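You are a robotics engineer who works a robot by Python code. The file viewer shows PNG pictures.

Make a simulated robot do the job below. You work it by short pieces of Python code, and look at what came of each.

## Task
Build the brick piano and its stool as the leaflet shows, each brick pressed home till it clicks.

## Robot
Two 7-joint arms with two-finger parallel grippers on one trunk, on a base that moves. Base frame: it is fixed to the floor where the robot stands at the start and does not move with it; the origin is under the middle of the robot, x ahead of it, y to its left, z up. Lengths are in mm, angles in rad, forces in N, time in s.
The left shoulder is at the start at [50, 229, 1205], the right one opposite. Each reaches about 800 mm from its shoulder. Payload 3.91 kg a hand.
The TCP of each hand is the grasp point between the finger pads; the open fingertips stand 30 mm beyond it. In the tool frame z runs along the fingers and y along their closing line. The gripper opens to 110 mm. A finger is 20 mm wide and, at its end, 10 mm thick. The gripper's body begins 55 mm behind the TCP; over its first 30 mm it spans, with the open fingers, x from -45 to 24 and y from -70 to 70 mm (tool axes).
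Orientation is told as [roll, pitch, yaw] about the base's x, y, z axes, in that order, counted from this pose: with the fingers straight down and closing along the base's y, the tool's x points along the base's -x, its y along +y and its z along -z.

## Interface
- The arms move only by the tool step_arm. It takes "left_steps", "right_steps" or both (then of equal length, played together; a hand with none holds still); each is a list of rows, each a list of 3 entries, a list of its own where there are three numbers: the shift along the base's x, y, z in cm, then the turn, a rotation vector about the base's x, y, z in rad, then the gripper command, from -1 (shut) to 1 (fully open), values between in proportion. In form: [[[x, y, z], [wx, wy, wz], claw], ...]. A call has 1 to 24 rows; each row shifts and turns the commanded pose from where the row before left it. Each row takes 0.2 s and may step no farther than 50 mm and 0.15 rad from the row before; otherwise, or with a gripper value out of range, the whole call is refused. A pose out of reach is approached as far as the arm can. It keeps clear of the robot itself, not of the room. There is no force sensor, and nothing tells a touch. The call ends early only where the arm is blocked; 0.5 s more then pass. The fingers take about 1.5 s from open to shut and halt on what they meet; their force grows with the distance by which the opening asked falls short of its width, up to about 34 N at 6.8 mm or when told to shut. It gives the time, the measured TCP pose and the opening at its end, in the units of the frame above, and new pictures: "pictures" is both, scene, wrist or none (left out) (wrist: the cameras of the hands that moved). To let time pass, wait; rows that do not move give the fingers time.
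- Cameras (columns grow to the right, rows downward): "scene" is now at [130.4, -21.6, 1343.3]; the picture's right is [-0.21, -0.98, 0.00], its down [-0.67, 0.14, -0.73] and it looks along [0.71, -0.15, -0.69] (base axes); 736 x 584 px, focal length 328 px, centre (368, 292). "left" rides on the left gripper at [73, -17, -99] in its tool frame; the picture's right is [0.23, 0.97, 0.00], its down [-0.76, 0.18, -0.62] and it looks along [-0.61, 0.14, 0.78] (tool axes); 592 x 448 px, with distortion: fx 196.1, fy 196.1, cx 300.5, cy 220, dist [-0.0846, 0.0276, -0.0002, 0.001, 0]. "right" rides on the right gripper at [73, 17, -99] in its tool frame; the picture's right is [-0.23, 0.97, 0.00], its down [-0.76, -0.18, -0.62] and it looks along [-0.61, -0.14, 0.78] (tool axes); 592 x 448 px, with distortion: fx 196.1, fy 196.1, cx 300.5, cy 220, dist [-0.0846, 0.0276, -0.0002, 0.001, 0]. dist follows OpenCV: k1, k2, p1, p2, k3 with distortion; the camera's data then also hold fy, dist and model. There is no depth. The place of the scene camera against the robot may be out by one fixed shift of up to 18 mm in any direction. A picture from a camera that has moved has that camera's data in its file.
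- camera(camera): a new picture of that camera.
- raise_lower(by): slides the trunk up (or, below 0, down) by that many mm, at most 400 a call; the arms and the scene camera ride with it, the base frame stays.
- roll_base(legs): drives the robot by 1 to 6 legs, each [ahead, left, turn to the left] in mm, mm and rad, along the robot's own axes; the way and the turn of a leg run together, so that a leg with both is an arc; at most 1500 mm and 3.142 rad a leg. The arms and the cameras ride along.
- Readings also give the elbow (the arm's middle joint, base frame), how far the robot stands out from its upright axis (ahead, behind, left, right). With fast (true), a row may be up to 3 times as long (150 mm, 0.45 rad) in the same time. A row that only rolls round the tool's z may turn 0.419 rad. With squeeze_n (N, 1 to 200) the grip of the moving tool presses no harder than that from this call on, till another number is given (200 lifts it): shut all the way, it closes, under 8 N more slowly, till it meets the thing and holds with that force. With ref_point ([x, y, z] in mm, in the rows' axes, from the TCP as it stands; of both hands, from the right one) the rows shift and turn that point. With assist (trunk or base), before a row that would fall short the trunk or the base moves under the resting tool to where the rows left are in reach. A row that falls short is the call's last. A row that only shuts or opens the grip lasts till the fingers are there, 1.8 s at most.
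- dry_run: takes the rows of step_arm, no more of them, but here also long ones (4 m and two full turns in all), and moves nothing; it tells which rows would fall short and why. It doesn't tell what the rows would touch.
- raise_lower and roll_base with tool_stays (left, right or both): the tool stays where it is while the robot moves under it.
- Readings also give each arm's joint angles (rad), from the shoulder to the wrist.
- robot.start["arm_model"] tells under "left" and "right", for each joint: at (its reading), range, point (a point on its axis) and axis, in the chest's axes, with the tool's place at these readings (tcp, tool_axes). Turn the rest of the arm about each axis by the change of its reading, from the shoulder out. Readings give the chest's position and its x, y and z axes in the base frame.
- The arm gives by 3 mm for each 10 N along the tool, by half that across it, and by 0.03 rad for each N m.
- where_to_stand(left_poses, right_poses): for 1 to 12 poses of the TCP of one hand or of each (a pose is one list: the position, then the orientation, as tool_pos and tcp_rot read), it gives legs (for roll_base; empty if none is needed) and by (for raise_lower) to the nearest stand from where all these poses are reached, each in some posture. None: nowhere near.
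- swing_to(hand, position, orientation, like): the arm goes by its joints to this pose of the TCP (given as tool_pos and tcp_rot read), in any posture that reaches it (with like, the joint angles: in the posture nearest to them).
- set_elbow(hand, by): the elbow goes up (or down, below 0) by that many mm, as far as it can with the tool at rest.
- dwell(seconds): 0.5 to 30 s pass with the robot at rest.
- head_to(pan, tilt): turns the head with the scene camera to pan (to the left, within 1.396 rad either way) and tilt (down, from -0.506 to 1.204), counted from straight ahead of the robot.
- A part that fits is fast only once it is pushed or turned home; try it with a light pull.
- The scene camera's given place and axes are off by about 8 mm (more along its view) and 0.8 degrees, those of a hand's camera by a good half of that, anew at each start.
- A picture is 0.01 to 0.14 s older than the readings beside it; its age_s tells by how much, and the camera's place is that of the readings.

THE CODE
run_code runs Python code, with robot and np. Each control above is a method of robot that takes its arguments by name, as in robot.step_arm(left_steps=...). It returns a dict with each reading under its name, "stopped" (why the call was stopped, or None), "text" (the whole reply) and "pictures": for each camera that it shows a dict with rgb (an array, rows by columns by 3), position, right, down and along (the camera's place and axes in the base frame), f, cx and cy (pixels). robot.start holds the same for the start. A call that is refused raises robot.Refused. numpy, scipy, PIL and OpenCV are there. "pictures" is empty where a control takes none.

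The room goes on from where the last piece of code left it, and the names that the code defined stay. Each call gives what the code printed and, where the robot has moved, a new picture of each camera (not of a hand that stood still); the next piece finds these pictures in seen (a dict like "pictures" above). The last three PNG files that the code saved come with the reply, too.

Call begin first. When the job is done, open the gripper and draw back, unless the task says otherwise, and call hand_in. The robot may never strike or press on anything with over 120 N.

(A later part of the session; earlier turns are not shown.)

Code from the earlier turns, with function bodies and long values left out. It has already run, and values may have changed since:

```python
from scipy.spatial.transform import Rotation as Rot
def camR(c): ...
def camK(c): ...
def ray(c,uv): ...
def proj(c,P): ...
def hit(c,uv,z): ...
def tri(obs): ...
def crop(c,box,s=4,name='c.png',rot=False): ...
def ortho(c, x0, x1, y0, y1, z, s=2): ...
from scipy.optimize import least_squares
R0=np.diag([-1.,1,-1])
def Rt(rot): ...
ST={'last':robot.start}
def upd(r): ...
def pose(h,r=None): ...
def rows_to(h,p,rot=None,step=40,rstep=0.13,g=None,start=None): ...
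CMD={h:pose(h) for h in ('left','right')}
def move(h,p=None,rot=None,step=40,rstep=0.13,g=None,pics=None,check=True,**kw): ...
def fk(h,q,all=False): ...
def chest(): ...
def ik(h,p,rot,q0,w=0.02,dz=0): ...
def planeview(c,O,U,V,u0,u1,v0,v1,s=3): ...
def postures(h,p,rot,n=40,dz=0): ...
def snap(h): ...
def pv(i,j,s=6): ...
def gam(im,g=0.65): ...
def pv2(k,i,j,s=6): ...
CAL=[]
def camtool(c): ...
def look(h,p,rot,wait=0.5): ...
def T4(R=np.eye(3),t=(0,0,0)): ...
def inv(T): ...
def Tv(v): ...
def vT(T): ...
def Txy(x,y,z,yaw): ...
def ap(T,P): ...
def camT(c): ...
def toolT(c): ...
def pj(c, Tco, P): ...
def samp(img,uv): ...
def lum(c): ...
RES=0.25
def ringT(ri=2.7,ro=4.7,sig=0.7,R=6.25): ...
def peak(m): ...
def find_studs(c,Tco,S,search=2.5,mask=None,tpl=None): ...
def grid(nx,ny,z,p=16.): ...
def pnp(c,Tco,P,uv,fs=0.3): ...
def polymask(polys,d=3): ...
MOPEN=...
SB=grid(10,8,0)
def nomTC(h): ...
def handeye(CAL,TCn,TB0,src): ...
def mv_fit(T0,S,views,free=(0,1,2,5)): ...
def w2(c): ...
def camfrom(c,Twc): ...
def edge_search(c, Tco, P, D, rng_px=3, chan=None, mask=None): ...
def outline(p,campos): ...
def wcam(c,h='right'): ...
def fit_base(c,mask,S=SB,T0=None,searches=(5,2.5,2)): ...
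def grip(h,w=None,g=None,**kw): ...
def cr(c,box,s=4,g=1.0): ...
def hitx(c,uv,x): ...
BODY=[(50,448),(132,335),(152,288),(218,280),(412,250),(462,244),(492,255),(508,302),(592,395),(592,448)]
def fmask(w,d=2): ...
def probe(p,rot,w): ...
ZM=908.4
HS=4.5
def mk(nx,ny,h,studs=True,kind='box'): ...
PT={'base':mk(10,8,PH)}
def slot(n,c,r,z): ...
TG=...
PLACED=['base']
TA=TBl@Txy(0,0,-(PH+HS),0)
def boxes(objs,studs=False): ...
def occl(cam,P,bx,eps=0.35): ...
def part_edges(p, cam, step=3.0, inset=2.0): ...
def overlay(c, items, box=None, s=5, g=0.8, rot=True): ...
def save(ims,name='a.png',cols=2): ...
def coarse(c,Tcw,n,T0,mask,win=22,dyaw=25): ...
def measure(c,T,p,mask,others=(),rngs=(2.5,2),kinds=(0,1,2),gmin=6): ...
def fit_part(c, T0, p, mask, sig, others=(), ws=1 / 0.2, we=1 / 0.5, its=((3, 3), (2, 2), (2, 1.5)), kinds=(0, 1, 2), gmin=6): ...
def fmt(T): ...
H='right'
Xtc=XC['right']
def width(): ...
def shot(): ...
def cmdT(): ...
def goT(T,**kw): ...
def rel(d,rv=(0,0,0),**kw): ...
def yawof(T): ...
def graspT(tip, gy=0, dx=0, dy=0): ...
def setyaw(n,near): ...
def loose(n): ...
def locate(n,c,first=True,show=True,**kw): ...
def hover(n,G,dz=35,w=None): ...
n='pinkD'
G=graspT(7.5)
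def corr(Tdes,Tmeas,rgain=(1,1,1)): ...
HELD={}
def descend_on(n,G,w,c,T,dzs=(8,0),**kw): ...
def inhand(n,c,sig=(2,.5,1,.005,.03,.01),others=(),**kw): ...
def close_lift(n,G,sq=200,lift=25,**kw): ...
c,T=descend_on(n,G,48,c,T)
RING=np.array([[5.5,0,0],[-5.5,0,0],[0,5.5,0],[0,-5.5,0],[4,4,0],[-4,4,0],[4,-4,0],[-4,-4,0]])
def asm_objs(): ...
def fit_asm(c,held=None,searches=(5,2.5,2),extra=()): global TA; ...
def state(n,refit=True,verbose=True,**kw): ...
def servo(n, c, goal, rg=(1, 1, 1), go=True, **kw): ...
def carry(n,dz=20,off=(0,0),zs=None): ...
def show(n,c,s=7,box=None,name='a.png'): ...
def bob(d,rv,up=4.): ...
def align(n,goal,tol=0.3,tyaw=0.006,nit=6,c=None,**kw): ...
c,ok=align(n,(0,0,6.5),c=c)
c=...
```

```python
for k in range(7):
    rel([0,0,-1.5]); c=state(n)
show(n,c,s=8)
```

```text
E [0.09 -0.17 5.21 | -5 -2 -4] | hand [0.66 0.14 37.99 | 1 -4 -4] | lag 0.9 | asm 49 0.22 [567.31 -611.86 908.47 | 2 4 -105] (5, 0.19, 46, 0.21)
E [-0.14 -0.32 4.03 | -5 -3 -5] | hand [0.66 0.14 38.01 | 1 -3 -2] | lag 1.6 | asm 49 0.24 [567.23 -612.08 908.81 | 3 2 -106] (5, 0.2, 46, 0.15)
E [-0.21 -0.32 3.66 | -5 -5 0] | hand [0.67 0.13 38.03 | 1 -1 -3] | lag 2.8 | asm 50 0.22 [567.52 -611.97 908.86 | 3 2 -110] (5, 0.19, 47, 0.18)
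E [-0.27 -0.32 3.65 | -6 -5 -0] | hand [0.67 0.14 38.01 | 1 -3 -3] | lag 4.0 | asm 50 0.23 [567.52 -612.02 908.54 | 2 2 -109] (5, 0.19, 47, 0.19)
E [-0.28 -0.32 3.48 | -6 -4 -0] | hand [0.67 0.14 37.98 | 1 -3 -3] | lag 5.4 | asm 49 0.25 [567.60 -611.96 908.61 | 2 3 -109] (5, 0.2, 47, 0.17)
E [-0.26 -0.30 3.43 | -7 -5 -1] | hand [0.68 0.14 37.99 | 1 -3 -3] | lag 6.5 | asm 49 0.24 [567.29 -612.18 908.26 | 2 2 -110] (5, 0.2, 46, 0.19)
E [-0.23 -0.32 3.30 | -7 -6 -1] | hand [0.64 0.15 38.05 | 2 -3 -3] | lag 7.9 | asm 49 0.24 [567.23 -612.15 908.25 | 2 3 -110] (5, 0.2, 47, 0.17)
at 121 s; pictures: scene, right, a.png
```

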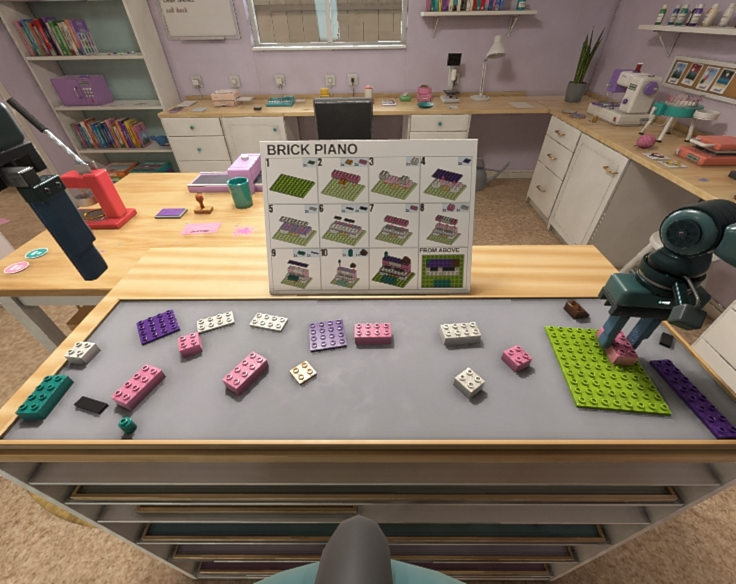

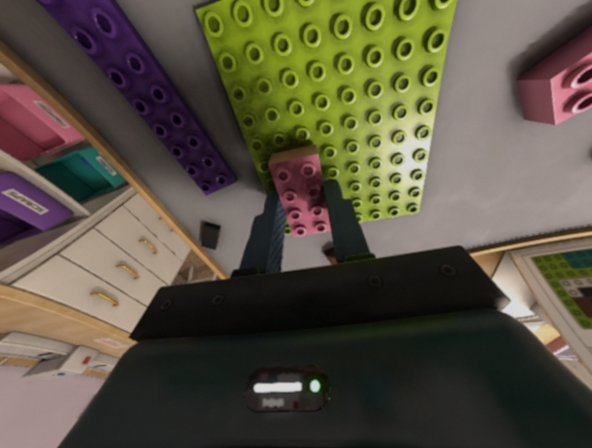

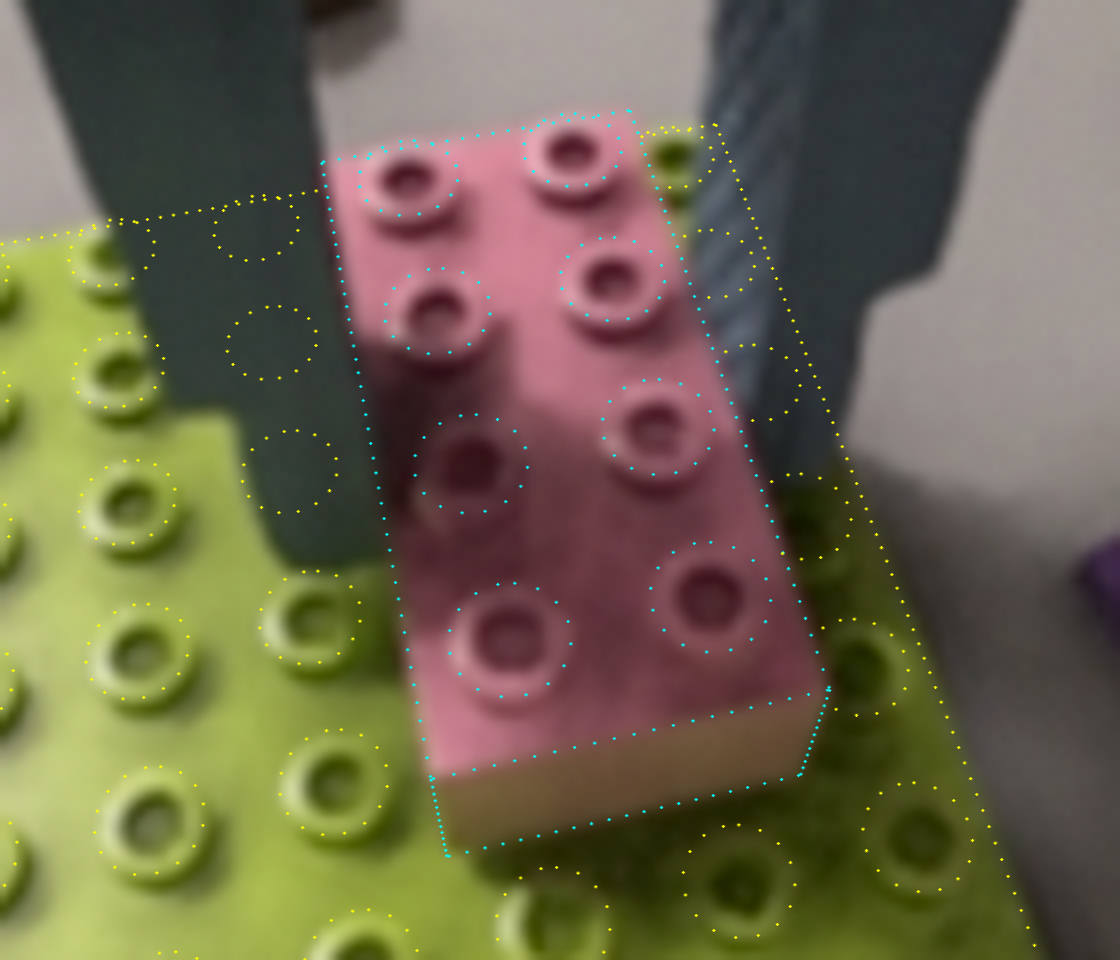

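```python
for k in range(6):
    rel([0,0,-2]); c=state(n)
    if c['E'][2,3]<0.6: break
show(n,c,s=8)
```

```text
E [-0.23 -0.31 3.26 | -7 -7 -1] | hand [0.65 0.14 38.05 | 2 -3 -2] | lag 9.8 | asm 49 0.24 [567.29 -612.11 908.19 | 2 2 -110] (5, 0.2, 47, 0.2)
E [-0.25 -0.31 3.09 | -7 -7 -0] | hand [0.64 0.13 38.09 | 2 -3 -3] | lag 11.9 | asm 49 0.25 [567.25 -611.96 908.50 | 3 2 -111] (6, 0.17, 47, 0.17)
E [-0.22 -0.33 2.84 | -7 -8 -0] | hand [0.63 0.15 38.10 | 1 -3 -3] | lag 13.7 | asm 49 0.24 [567.28 -611.99 908.52 | 3 2 -111] (5, 0.17, 46, 0.17)
E [-0.30 -0.29 0.31 | -6 -4 0] | hand [0.67 0.12 37.90 | 1 -6 -4] | lag 12.6 | asm 49 0.27 [567.31 -611.78 908.19 | 3 3 -112] (5, 0.17, 37, 0.19)
at 122 s; pictures: scene, right, a.png
```

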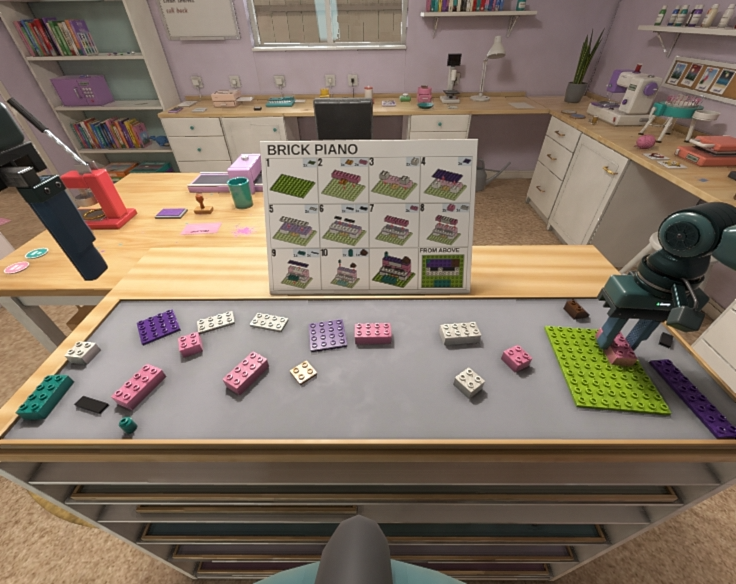

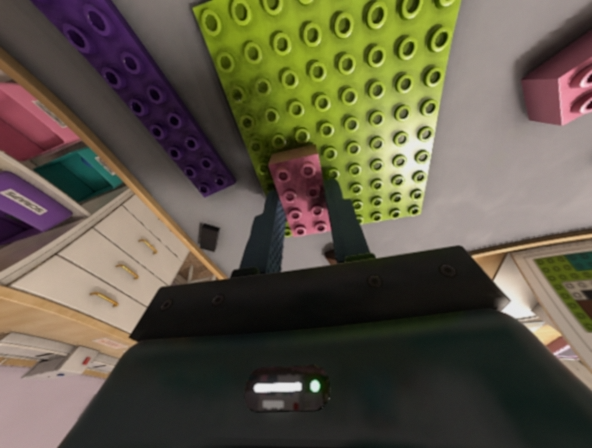

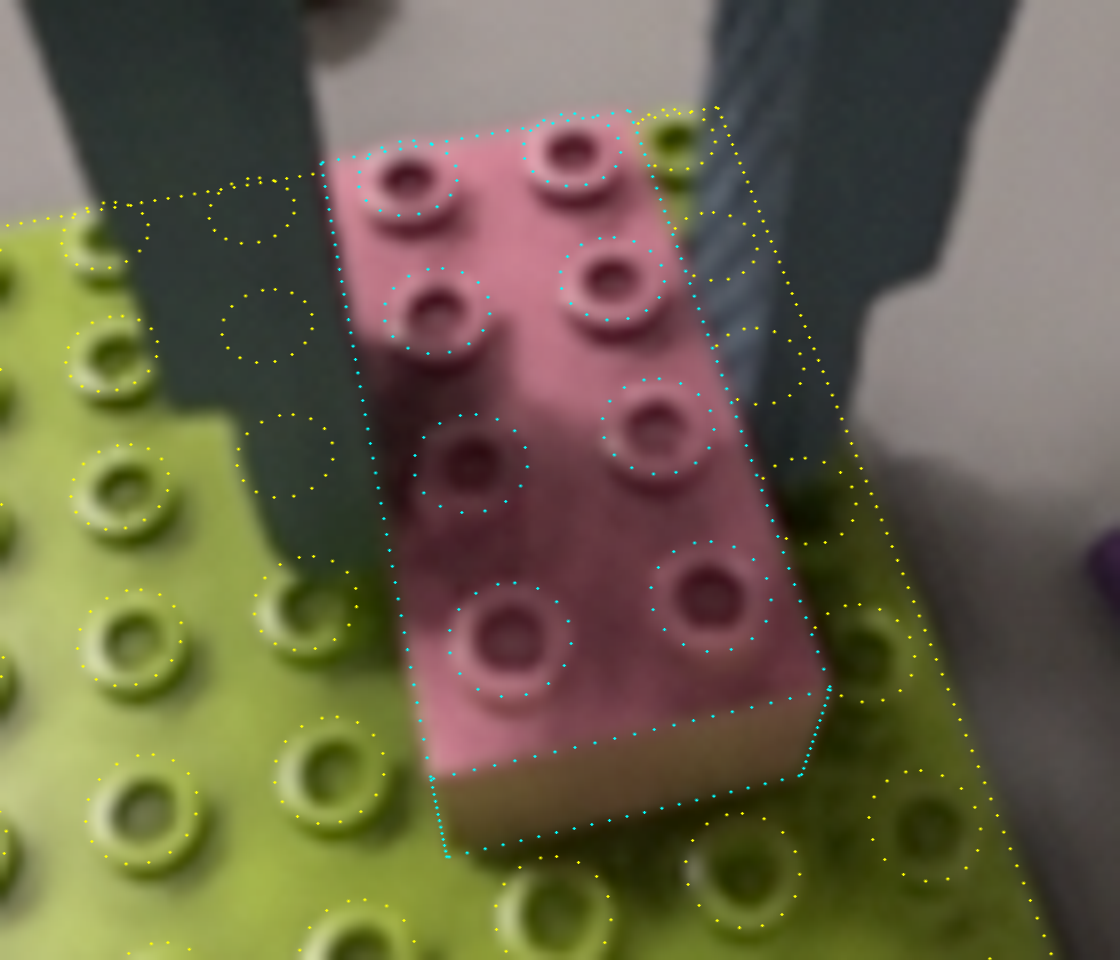

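```python
rel([0,0,-2.5]); c=state(n)
def lag(c): return c['Tw'][2,3]-CMD[H][0][2]
rel([0,0,lag(c)-1],step=4); c=state(n)
rel([0,0,2]); c=state(n)
rel([0,0,1.5]); c=state(n)
rel([0,0,-3.5],step=2); c=state(n)
```

```text
E [-0.10 -0.36 0.15 | -6 -7 0] | hand [0.60 0.18 38.05 | 1 -3 -4] | lag 15.1 | asm 49 0.26 [567.33 -611.78 908.17 | 3 3 -112] (5, 0.17, 35, 0.21)
E [-0.17 -0.35 0.17 | -7 -5 1] | hand [0.54 0.15 38.05 | 1 -6 -4] | lag 0.9 | asm 49 0.25 [566.33 -612.48 908.02 | 2 3 -110] (5, 0.18, 37, 0.23)
E [-0.19 -0.34 0.12 | -6 -3 0] | hand [0.56 0.15 38.00 | 2 -7 -4] | lag -0.5 | asm 49 0.24 [567.58 -612.89 908.84 | 2 6 -111] (5, 0.17, 36, 0.24)
E [-0.21 -0.33 0.08 | -5 -2 1] | hand [0.53 0.14 38.04 | 1 -8 -4] | lag 0.2 | asm 49 0.25 [567.68 -611.87 911.05 | 3 5 -110] (6, 0.16, 37, 0.26)
E [-0.23 -0.33 0.10 | -6 -1 0] | hand [0.54 0.12 38.00 | 2 -8 -4] | lag 1.9 | asm 49 0.26 [567.75 -611.88 909.22 | 3 5 -111] (6, 0.17, 36, 0.26)
at 127 s; pictures: scene
```

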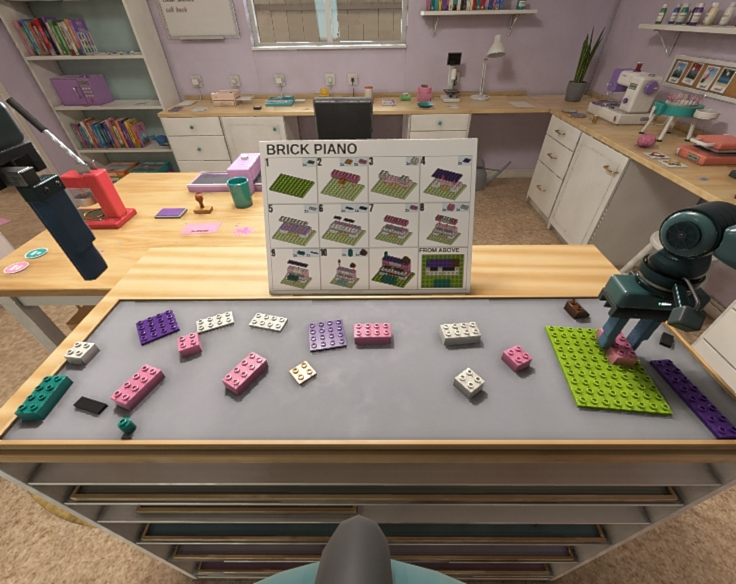

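```python
rel([0,0,-1.5])
def release(n,w,up=40):
    grip(H,w); rel([0,0,12],step=6); rel([0,0,up-12],step=20)
    if n not in PLACED: PLACED.append(n)
release(n,42)
n='pinkC'; G=graspT(7.0); setyaw(n,1.57)
hover(n,G,30,w=70)
c=shot(); T=locate(n,c)
save(overlay(c,[(T,PT[n],(0,255,255))],s=6))
print(ST['last']['right_joint angles'])
```

```text
pinkC at [633.94 -242.09 908.84 | -1 -1 1572] score 0.20 {'ns': 8, 'es': 0.41, 'ne': 98, 'ee': 0.27}
[1.499, 0.169, -1.574, 1.258, 1.508, -1.539, -0.478]
at 134 s; pictures: scene, right, a.png
```

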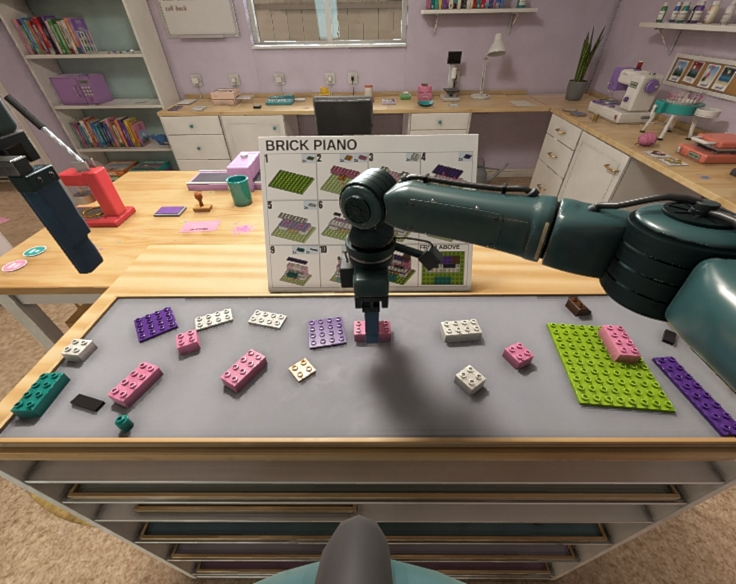

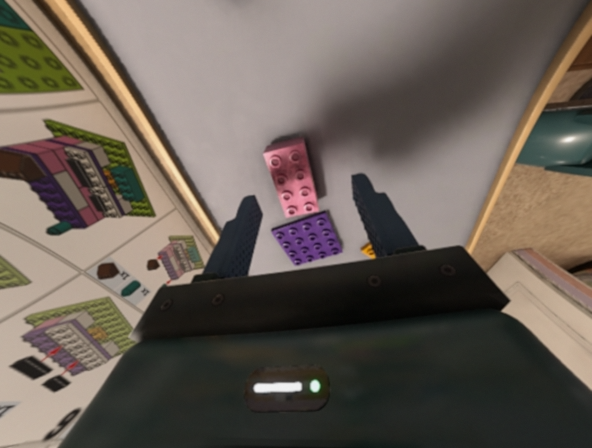

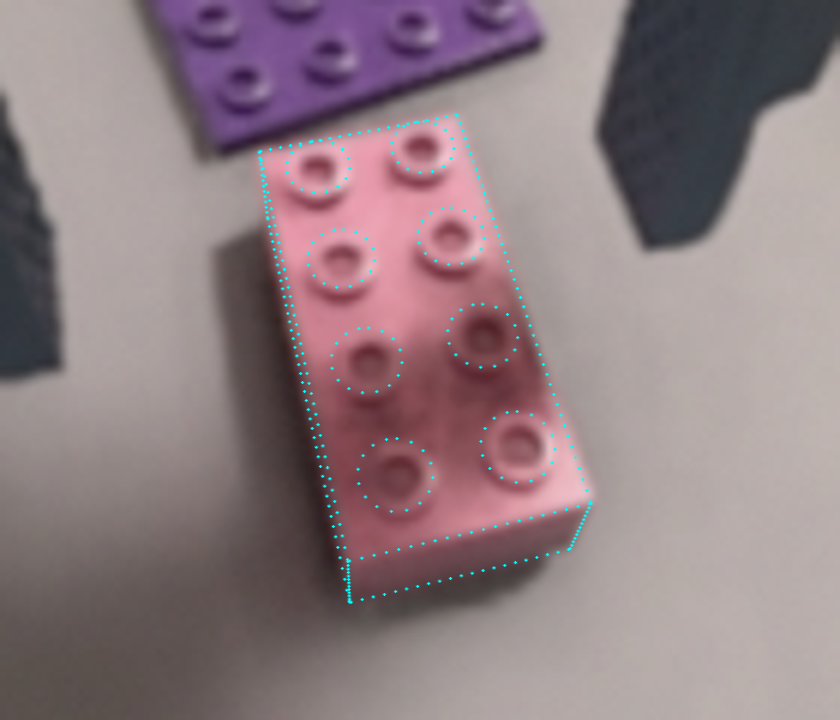

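```python
c,T=descend_on(n,G,48,c,T)
c=close_lift(n,G)
carry(n,32,off=(-2.5,0))
c=state(n); servo(n,c,(-2.2,-0.2,26)); c=state(n)
if c['E'][0,3]<-1.2:
    servo(n,c,(-2.0,-0.2,10)); c=state(n)
show(n,c,s=8)
```

```text
dz 8 tool in part [-0.78 -2.52 45.69 | -6 -1 -5] read z 953.9
 dz 0 tool in part [0.33 -0.07 36.76 | 2 -4 -6] read z 944.4
width 30.5
held: tool in part [0.27 0.40 37.00 | -1 -1 0] {'ns': 5, 'es': 0.27, 'ne': 48, 'ee': 0.19} width 30.5
E [-2.74 1.80 32.90 | -5 4 8] | hand [0.23 0.23 37.05 | 0 -6 -6] | lag 0.7 | asm 40 0.12 [567.51 -613.09 908.08 | 2 3 -111] (4, 0.13, 44, 0.16)
E [-2.10 -0.70 24.70 | -2 -5 -3] | hand [0.17 0.21 37.15 | 0 -6 -8] | lag 0.1 | asm 40 0.14 [568.34 -613.26 908.66 | 3 4 -111] (4, 0.12, 46, 0.21)
E [-2.38 -0.34 9.85 | -0 1 -3] | hand [0.30 0.21 36.91 | 2 -6 -4] | lag 0.2 | asm 35 0.13 [568.07 -613.28 909.13 | 3 5 -111] (4, 0.14, 44, 0.17)
at 144 s; pictures: scene, right, a.png
```

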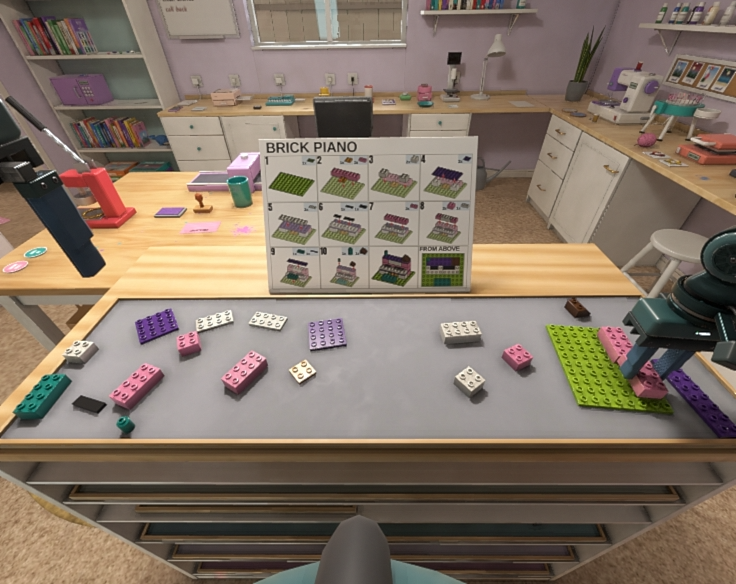

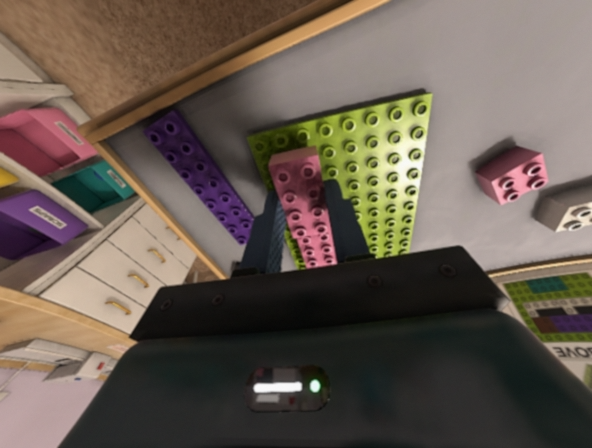

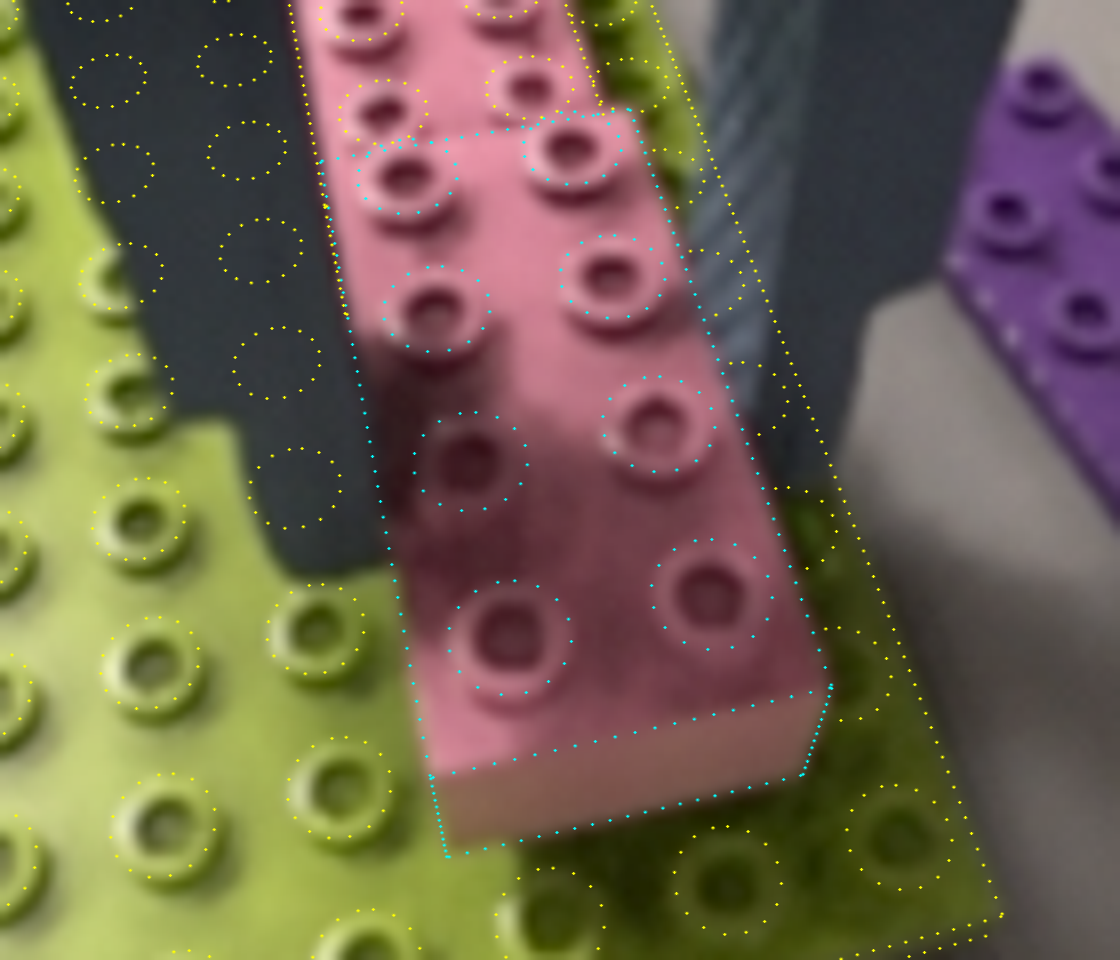

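```python
def align(n,goal,tol=0.35,tyaw=0.007,nit=8,c=None,**kw):
    for i in range(nit+1):
        if c is None or i: c=state(n,**kw)
        v=vT(c['E']); e=v[:3]-goal
        if np.abs(e[:2]).max()<tol and abs(e[2])<0.9 and abs(v[5])<tyaw and np.abs(v[3:5]).max()<0.015: return c,True
        if i==nit: break
        d,rv=servo(n,c,goal,go=False)
        if abs(v[5])<tyaw: rv[2]=0
        elif abs(v[5])<0.012: rv[2]*=0.6
        rv[:2]*=(np.abs(rv[:2])>0.007)
        g=1.0 if np.abs(e[:2]).max()>1.2 else 0.65
        bob(d*[g,g,1],rv)
    return c,False
def seat(n,c,lagmax=5.,**kw):
    l0=lag(c)
    for k in range(12):
        rel([0,0,-1.5]); c=state(n,**kw)
        if lag(c)-l0>lagmax-1 or c['E'][2,3]<0.8: break
    c['l0']=l0; return c
def press(n,c,maxlag=21,home=0.8,**kw):
    l0=c.get('l0',1); z0=inv(c['Hh'])[2,3]
    if c['E'][2,3]>4.3 or np.abs(c['E'][:2,3]).max()>1.0: print('not engaged'); return c,False
    while c['E'][2,3]>home and lag(c)-l0<maxlag-1:
        rel([0,0,-min(3 if lag(c)-l0<9 else 2,maxlag-(lag(c)-l0))]); c=state(n,**kw)
        if abs(inv(c['Hh'])[2,3]-z0)>1.2: print('slipping in the hand'); break
    ok=c['E'][2,3]<=home
    if ok and lag(c)-l0<maxlag-2: rel([0,0,-2]); c=state(n,**kw)
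    rel([0,0,lag(c)-l0-1],step=4); c=state(n,**kw); c['l0']=l0
    return c,ok
def pull(n,c,up=4.5,**kw):
    z0=c['Tw'][2,3]; e0=c['E'][2,3]
    rel([0,0,up],step=2); c=state(n,**kw); rise=c['Tw'][2,3]-z0; de=c['E'][2,3]-e0
    rel([0,0,-up-1],step=2)
    print('pull: hand rose %.1f, part against the model %.2f'%(rise,de)); return rise>1.3 and de<0.6
c,ok=align(n,(-0.35,-0.2,6.3),c=c); print(ok)
if ok:
    c=seat(n,c); c,ok=press(n,c); print('home',ok)
    if ok: ok=pull(n,c)
show(n,c,s=8)
```

```text
E [-1.07 -0.05 7.19 | 0 2 -4] | hand [0.30 0.22 36.78 | 1 -8 -2] | lag 0.4 | asm 34 0.15 [567.88 -613.10 908.52 | 3 5 -110] (4, 0.18, 47, 0.16)
E [-0.12 0.22 6.12 | 2 -1 -4] | hand [0.38 0.22 36.76 | 1 -4 -1] | lag 0.4 | asm 34 0.14 [567.91 -612.82 908.81 | 3 4 -110] (4, 0.18, 47, 0.22)
E [-0.73 1.21 6.68 | 2 1 -5] | hand [0.37 0.21 36.74 | -0 -6 -1] | lag 0.2 | asm 36 0.14 [567.48 -613.21 908.25 | 3 4 -110] (4, 0.17, 47, 0.14)
E [-0.16 -1.06 5.69 | -1 -3 -3] | hand [0.22 0.28 37.14 | 3 -4 -3] | lag 0.3 | asm 34 0.16 [567.41 -612.72 908.52 | 2 5 -111] (4, 0.14, 46, 0.2)
E [-0.37 -0.32 6.13 | 0 -0 -4] | hand [0.29 0.22 36.92 | 2 -5 -2] | lag 0.6 | asm 34 0.16 [568.35 -612.72 909.19 | 2 4 -111] (4, 0.15, 46, 0.21)
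True
E [-0.41 -0.60 5.22 | -1 -2 -3] | hand [0.28 0.22 36.95 | 3 -5 -3] | lag 0.3 | asm 34 0.14 [568.28 -613.31 908.30 | 2 4 -112] (4, 0.15, 44, 0.18)
E [-0.33 0.20 3.62 | 1 -3 -3] | hand [0.37 0.19 36.77 | 1 -4 -1] | lag -0.1 | asm 34 0.14 [568.02 -612.71 908.15 | 2 5 -113] (4, 0.15, 46, 0.17)
E [0.06 -0.23 3.09 | -0 -2 -1] | hand [0.26 0.22 36.96 | 3 -5 -3] | lag 1.0 | asm 33 0.15 [567.64 -612.19 908.10 | 2 4 -114] (4, 0.15, 45, 0.18)
E [0.01 -0.23 3.17 | -2 -5 -1] | hand [0.35 0.21 36.87 | 2 -3 -3] | lag 2.8 | asm 33 0.15 [567.30 -612.47 908.39 | 1 5 -114] (4, 0.16, 47, 0.22)
E [-0.05 -0.24 3.22 | -2 -4 -2] | hand [0.36 0.21 36.82 | 2 -4 -2] | lag 4.4 | asm 33 0.15 [567.98 -612.86 908.54 | 2 4 -113] (4, 0.15, 46, 0.2)
E [0.00 -0.23 3.04 | -0 -4 -2] | hand [0.32 0.20 36.86 | 2 -5 -2] | lag 5.8 | asm 33 0.14 [567.94 -612.95 908.53 | 1 4 -114] (4, 0.15, 47, 0.19)
E [0.09 -0.22 2.77 | -1 -6 -1] | hand [0.33 0.20 36.85 | 2 -4 -3] | lag 8.4 | asm 33 0.14 [567.82 -612.05 908.45 | 3 5 -113] (4, 0.15, 44, 0.2)
E [0.12 -0.23 2.44 | -0 -8 -1] | hand [0.33 0.21 36.87 | 2 -4 -3] | lag 11.3 | asm 33 0.18 [566.70 -611.55 908.69 | 3 5 -113] (4, 0.14, 46, 0.18)
E [0.06 -0.23 -0.44 | -0 -0 -1] | hand [0.29 0.19 36.96 | 3 -7 -3] | lag 10.3 | asm 32 0.17 [567.72 -612.03 908.48 | 3 4 -116] (4, 0.15, 36, 0.27)
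E [0.05 -0.23 -0.44 | -0 -0 -0] | hand [0.28 0.18 36.94 | 3 -8 -3] | lag 12.2 | asm 32 0.16 [567.70 -612.03 908.41 | 3 5 -116] (4, 0.13, 36, 0.27)
E [0.07 -0.26 -0.47 | -0 -0 0] | hand [0.25 0.19 36.99 | 4 -8 -3] | lag 1.6 | asm 32 0.15 [567.83 -612.02 908.46 | 3 4 -116] (4, 0.13, 35, 0.33)
home True
E [-0.11 -0.26 -0.15 | -2 3 -1] | hand [0.33 0.17 36.82 | 3 -9 -2] | lag -0.6 | asm 32 0.19 [567.60 -613.41 910.42 | 2 8 -113] (4, 0.17, 37, 0.26)
pull: hand rose 2.2, part against the model 0.32
at 157 s; pictures: scene, right, a.png
```

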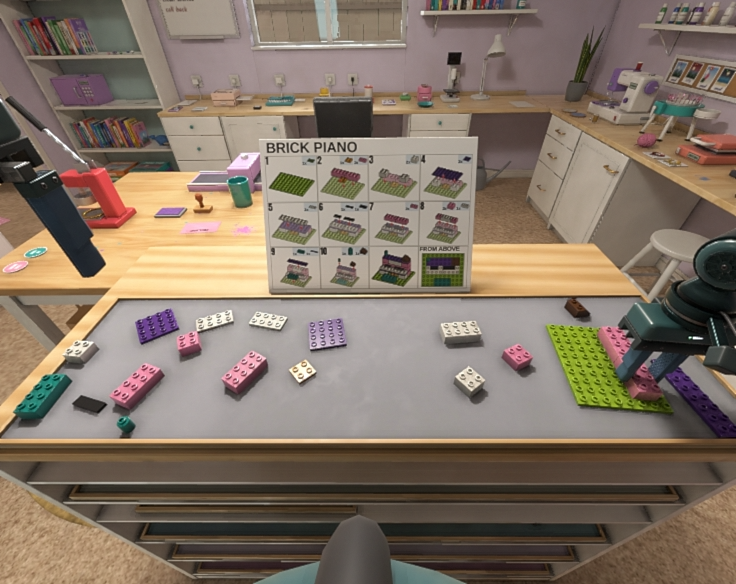

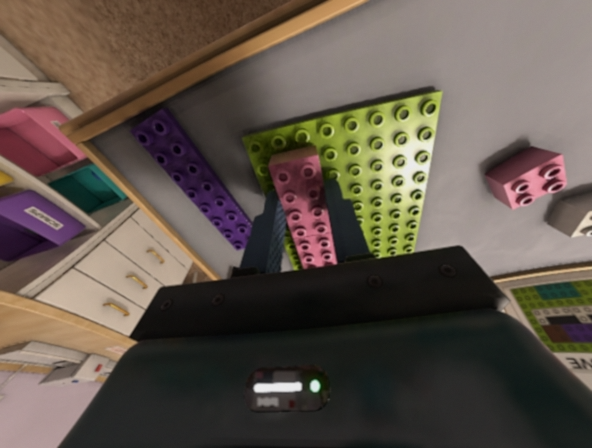

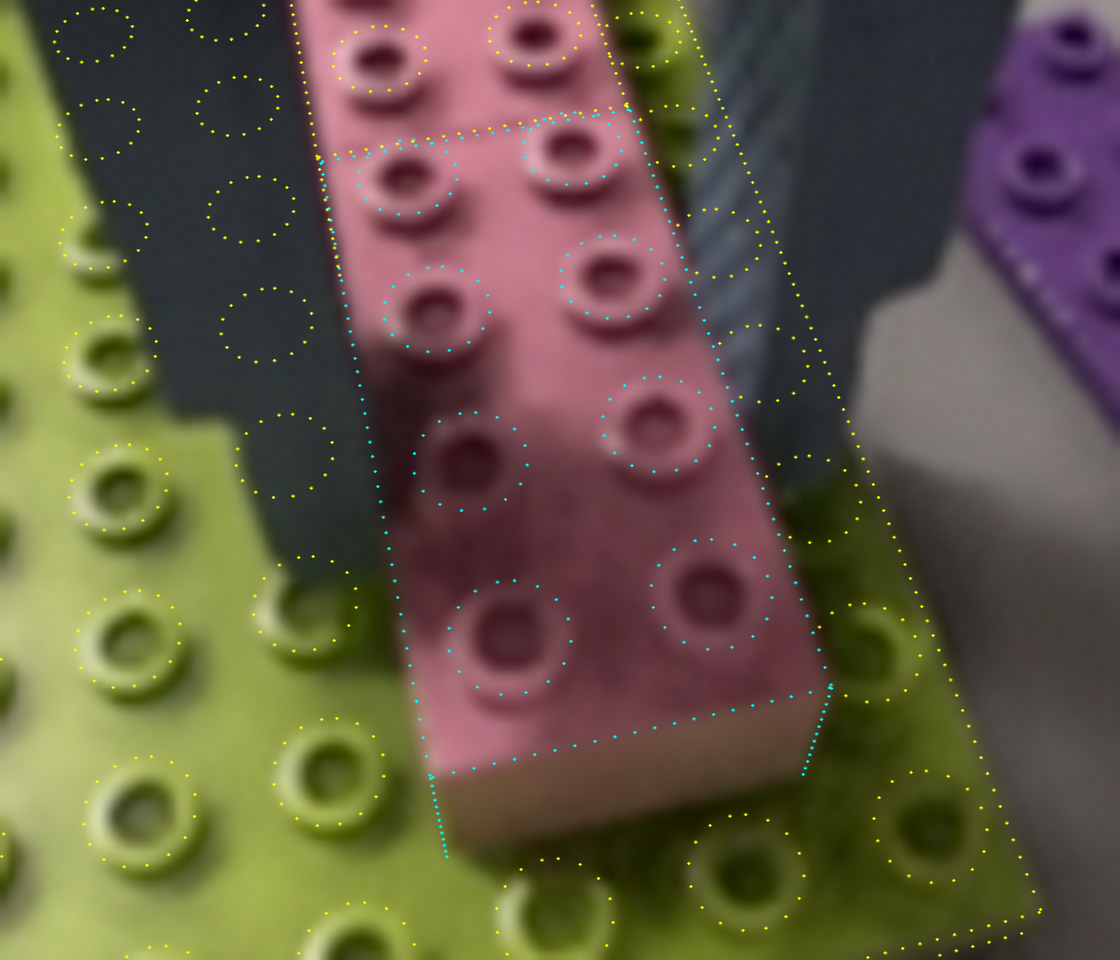

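```python
release(n,42)
n='orange'; G=graspT(1.7,-np.pi/2); setyaw(n,2.35)
hover(n,G,30,w=70)
c=shot(); T=locate(n,c)
save(overlay(c,[(T,PT[n],(0,255,255))],s=6))
print(ST['last']['right_joint angles'])
```

```text
orange at [557.74 -129.66 908.21 | -0 1 2271] score 0.18 {'ns': 4, 'es': 0.69, 'ne': 38, 'ee': 0.17}
[1.422, -0.089, -1.543, 1.25, 1.419, -1.562, 0.553]
at 164 s; pictures: scene, right, a.png
```

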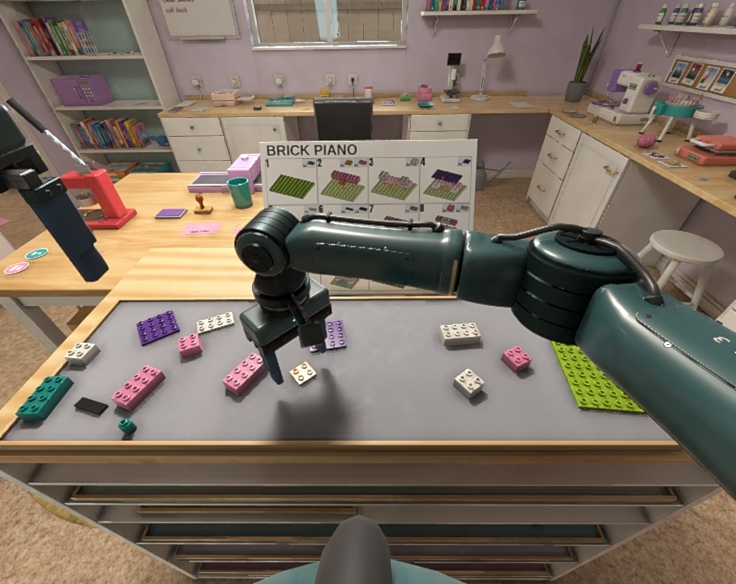

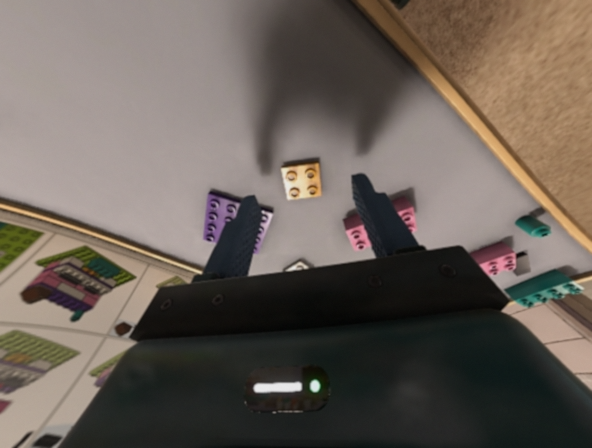

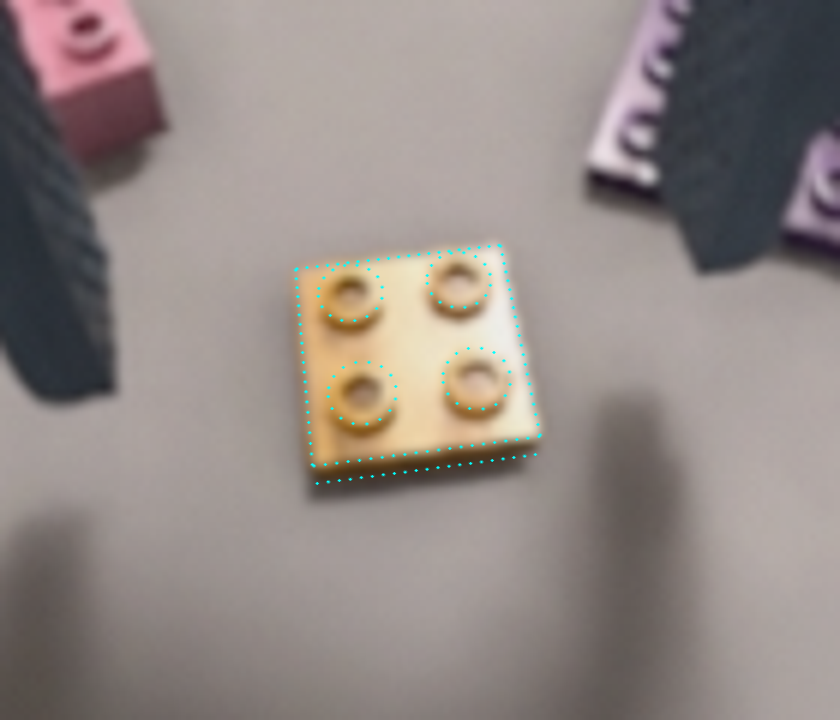

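```python
c,T=descend_on(n,G,46,c,T,dzs=(8,3,0))
c=close_lift(n,G)
save(overlay(c,[(inv(Xtc)@HELD[n],PT[n],(0,255,255))],s=7))
```

```text
dz 8 tool in part [0.56 -0.87 39.03 | 1 8 -1573] read z 947.6
 dz 3 tool in part [0.39 -0.42 34.45 | -9 -5 -1569] read z 942.6
 dz 0 tool in part [0.96 0.49 32.60 | 8 -1 -1570] read z 941.3
width 30.5
held: tool in part [0.16 0.29 31.91 | -1 -1 -1571] {'ns': 0, 'es': 0, 'ne': 22, 'ee': 0.18} width 30.5
at 168 s; pictures: scene, right, a.png
```

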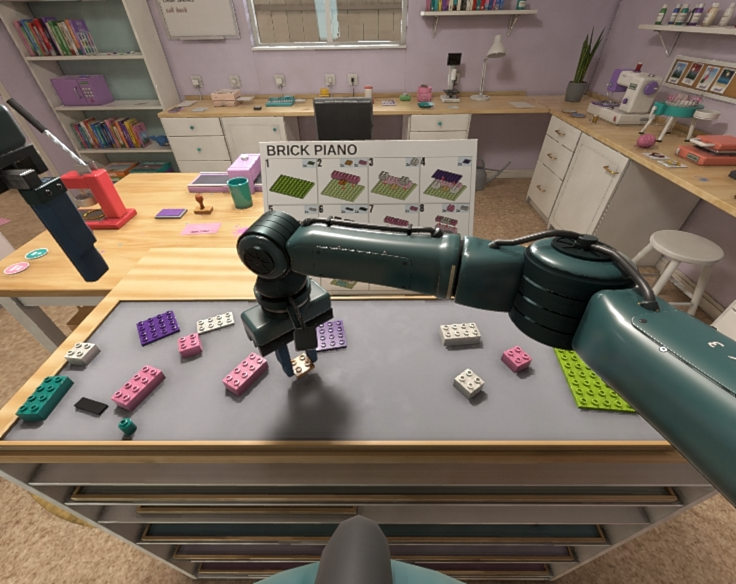

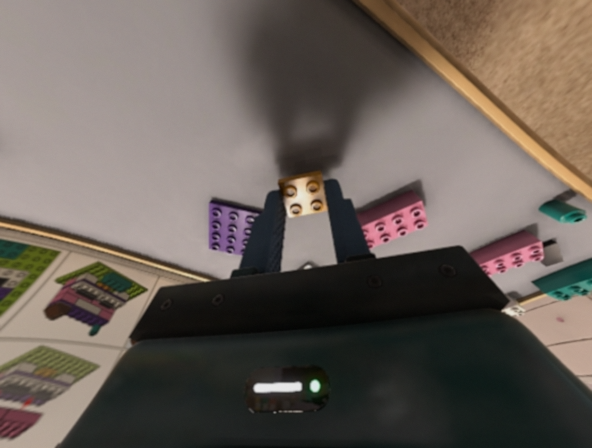

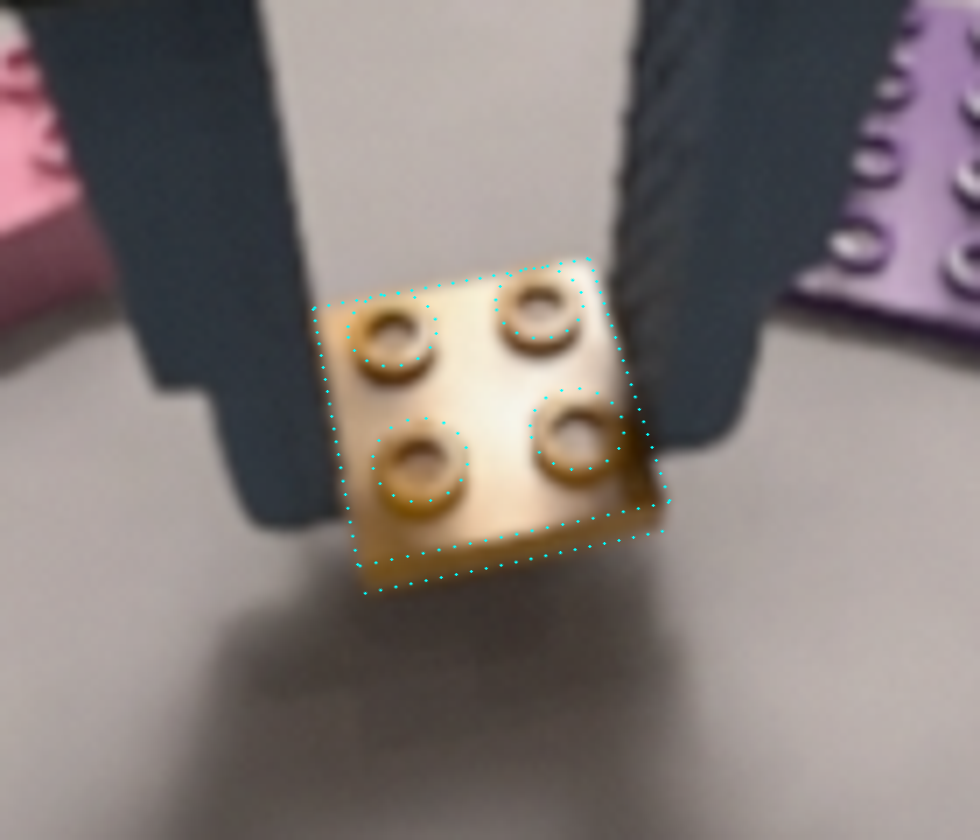

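```python
MBODY=polymask([BODY],2)
def finger_objs(w):
    out=[]
    for s in (1,-1):
        out.append((inv(Xtc)@Txy(0,s*(w/2+1.0+5),-60,0),dict(hx=10,hy=5,h=88.5,S=np.zeros((0,3)),kind='box')))
    return out
def inhand(n,c,sig=(2,.4,.35,.004,.012,.006),others=(),**kw):
    # sigmas are given in tool axes
    Rr=np.abs(HELD[n][:3,:3].T).round(); sg=np.r_[Rr@np.array(sig[:3]),Rr@np.array(sig[3:])]
    w=2*float(np.abs(HELD[n][1,:2])@[PT[n]['hx'],PT[n]['hy']]) if PT[n]['kind']!='cyl' else 15.7
    T,inf=fit_part(c,inv(Xtc)@HELD[n],PT[n],MBODY,sg,list(others)+finger_objs(w+0.6),**kw)
    return Xtc@T,inf
def close_lift(n,G,c,T,sq=200,lift=25,**kw):
    P=inv(T)@inv(Xtc); G2=G.copy()
    e=inv(G)@P; G2=G@Txy(e[0,3],-0.2,0,0); G2[2,3]=0.5*(P[2,3]+c['Tw'][2,3]-ZM)
    r=grip(H,g=-1,squeeze_n=sq); print('width',r['right_gripper_width'])
    rel([0,0,lift],step=8)
    HELD[n]=inv(G2); c=shot(); Hh,inf=inhand(n,c,**kw); HELD[n]=Hh
    print('held: tool in part',fmt(inv(Hh)@inv(T4(R0))),inf,'width',width())
    return c
G2=G@Txy(0,-0.2,0,0); G2[2,3]=32.7; HELD[n]=inv(G2)
Hh,inf=inhand(n,c); print(fmt(inv(Hh)@inv(T4(R0))),inf); HELD[n]=Hh
carry(n,32,off=(0,2.5))
c=state(n); servo(n,c,(0,2.5,27)); c=state(n)
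if c['E'][1,3]>1.3:
    servo(n,c,(0,2.2,10)); c=state(n)
show(n,c,s=8); print(ST['last']['right_joint angles'])
```

```text
[0.19 0.77 32.53 | -5 -5 -1567] {'ns': 4, 'es': 0.64, 'ne': 40, 'ee': 0.27}
E [0.72 6.98 31.70 | 15 6 -7] | hand [-0.03 1.06 32.69 | -13 -13 -1570] | lag -0.3 | asm 43 0.13 [567.20 -613.71 908.18 | 0 0 -104] (4, 0.73, 41, 0.19)
E [-0.00 1.54 27.03 | -13 -5 4] | hand [-0.08 0.70 32.65 | -5 -6 -1572] | lag 0.0 | asm 45 0.13 [566.93 -614.52 908.57 | -0 2 -107] (4, 0.59, 36, 0.14)
E [0.80 1.80 10.34 | -16 3 -6] | hand [-0.11 0.18 32.64 | 6 5 -1571] | lag 0.5 | asm 45 0.11 [566.70 -614.99 908.69 | 0 -0 -104] (4, 0.51, 40, 0.22)
[1.237, 1.155, -1.335, 1.682, 1.428, -1.522, 2.197]
at 175 s; pictures: scene, right, a.png
```

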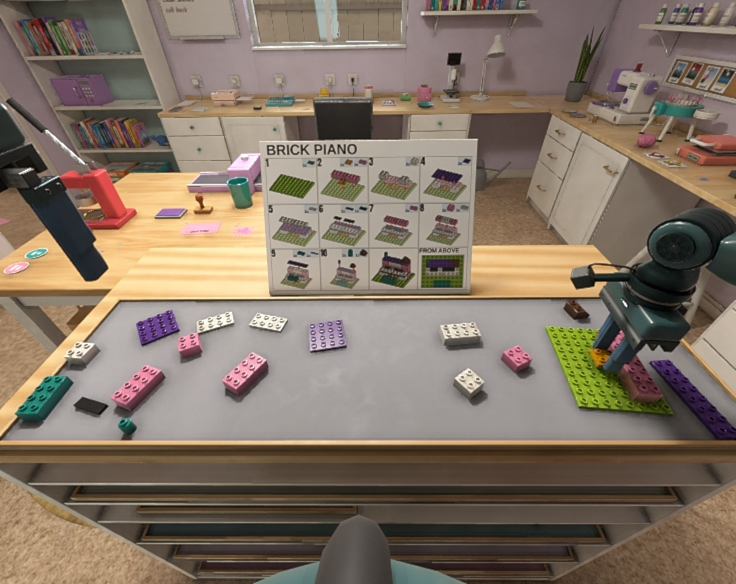

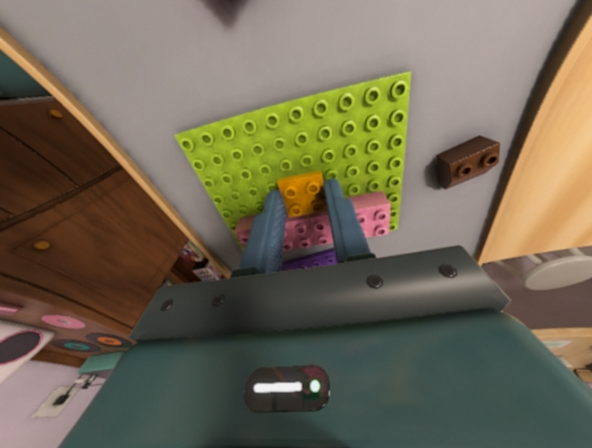

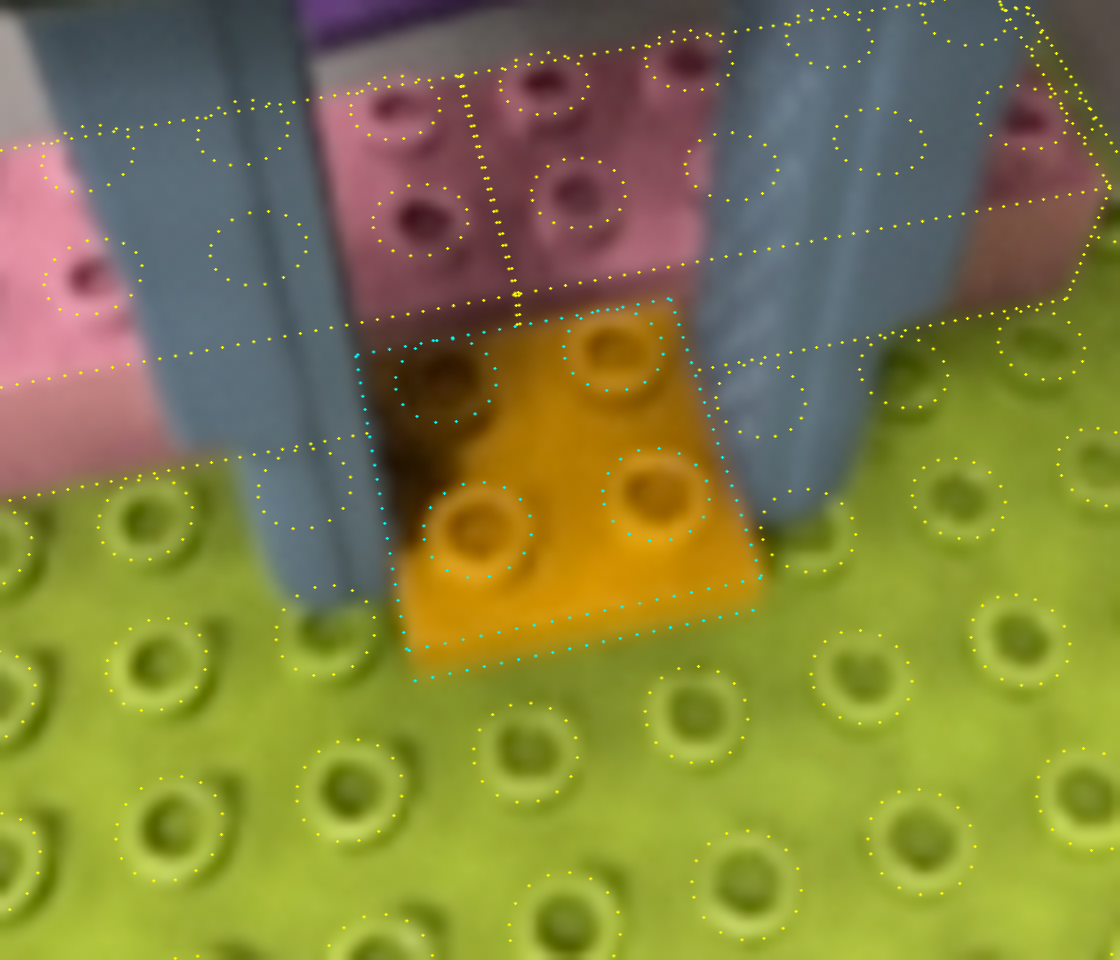

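```python
from scipy.special import erf
def ringT2(ri=2.7,ro=4.5,sig=0.5,wo=0.0,rin=0.0,R=6.25):
    g=np.arange(-R,R+1e-6,RES); X,Y=np.meshgrid(g,g); r=np.hypot(X,Y)
    st=lambda a:0.5*(1+erf((r-a)/sig/1.414))
    hole=(1-st(ri))*(st(rin) if rin else 1); ring=st(ri)*(1-st(ro)); out=st(ro)*(1-st(R-0.6))
    return (ring/ring.sum()-(1-wo)*hole/hole.sum()-wo*out/out.sum()).astype(np.float32)
cands={'old':ringT(),'a':ringT2(),'b':ringT2(2.7,4.0,.4,0,1.4),'c':ringT2(2.6,4.6,.4,.2,1.2),'d':ringT2(2.9,4.2,.4,0,1.6),'e':ringT2(2.5,3.8,.35,0,1.3)}
for k,t in cands.items():
    es=[];ds=[]
    for cc in CAL:
        o=find_studs(cc,cc['Tco'],SB,2,MOPEN['right'],t); kk=[a[0] for a in o]; uv=np.array([a[1] for a in o])
        T,e=pnp(cc,cc['Tco'],SB[kk],uv); es.append(np.sqrt((e**2).mean())); ds.append((inv(cc['Tco'])@T)[:3,3])
    o=find_studs(c,inv(Xtc)@HELD[n],PT[n]['S'],2,None,t)
    print(k,np.mean(es).round(3),np.mean(ds,0),np.std(ds,0),np.array([a[3] for a in o]).ravel())
```

```text
old 0.124 [ 0.  0. -0.] [0. 0. 0.] [ 0.46  0.23  0.44  0.71 -0.5  -0.34  0.33  0.69]
a 0.135 [-0.02 -0.03  0.04] [0.01 0.01 0.03] [ 0.42  0.29  0.46  0.71 -0.25 -0.35  0.21  0.76]
b 0.111 [-0.1  -0.11 -0.2 ] [0.03 0.03 0.08] [ 0.33  0.37  0.35  0.65 -0.24  0.01  0.24  0.7 ]
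c 0.112 [-0.08 -0.09 -0.14] [0.02 0.03 0.06] [ 0.37  0.33  0.37  0.67 -0.26 -0.06  0.27  0.7 ]
d 0.127 [-0.13 -0.16 -0.16] [0.04 0.04 0.11] [ 0.29  0.43  0.33  0.67 -0.06  0.17  0.16  0.74]
e 0.109 [-0.07 -0.08 -0.22] [0.02 0.03 0.06] [ 0.41  0.31  0.37  0.63 -0.34 -0.13  0.33  0.65]
at 175 s; pictures: none, as the robot has not moved
```

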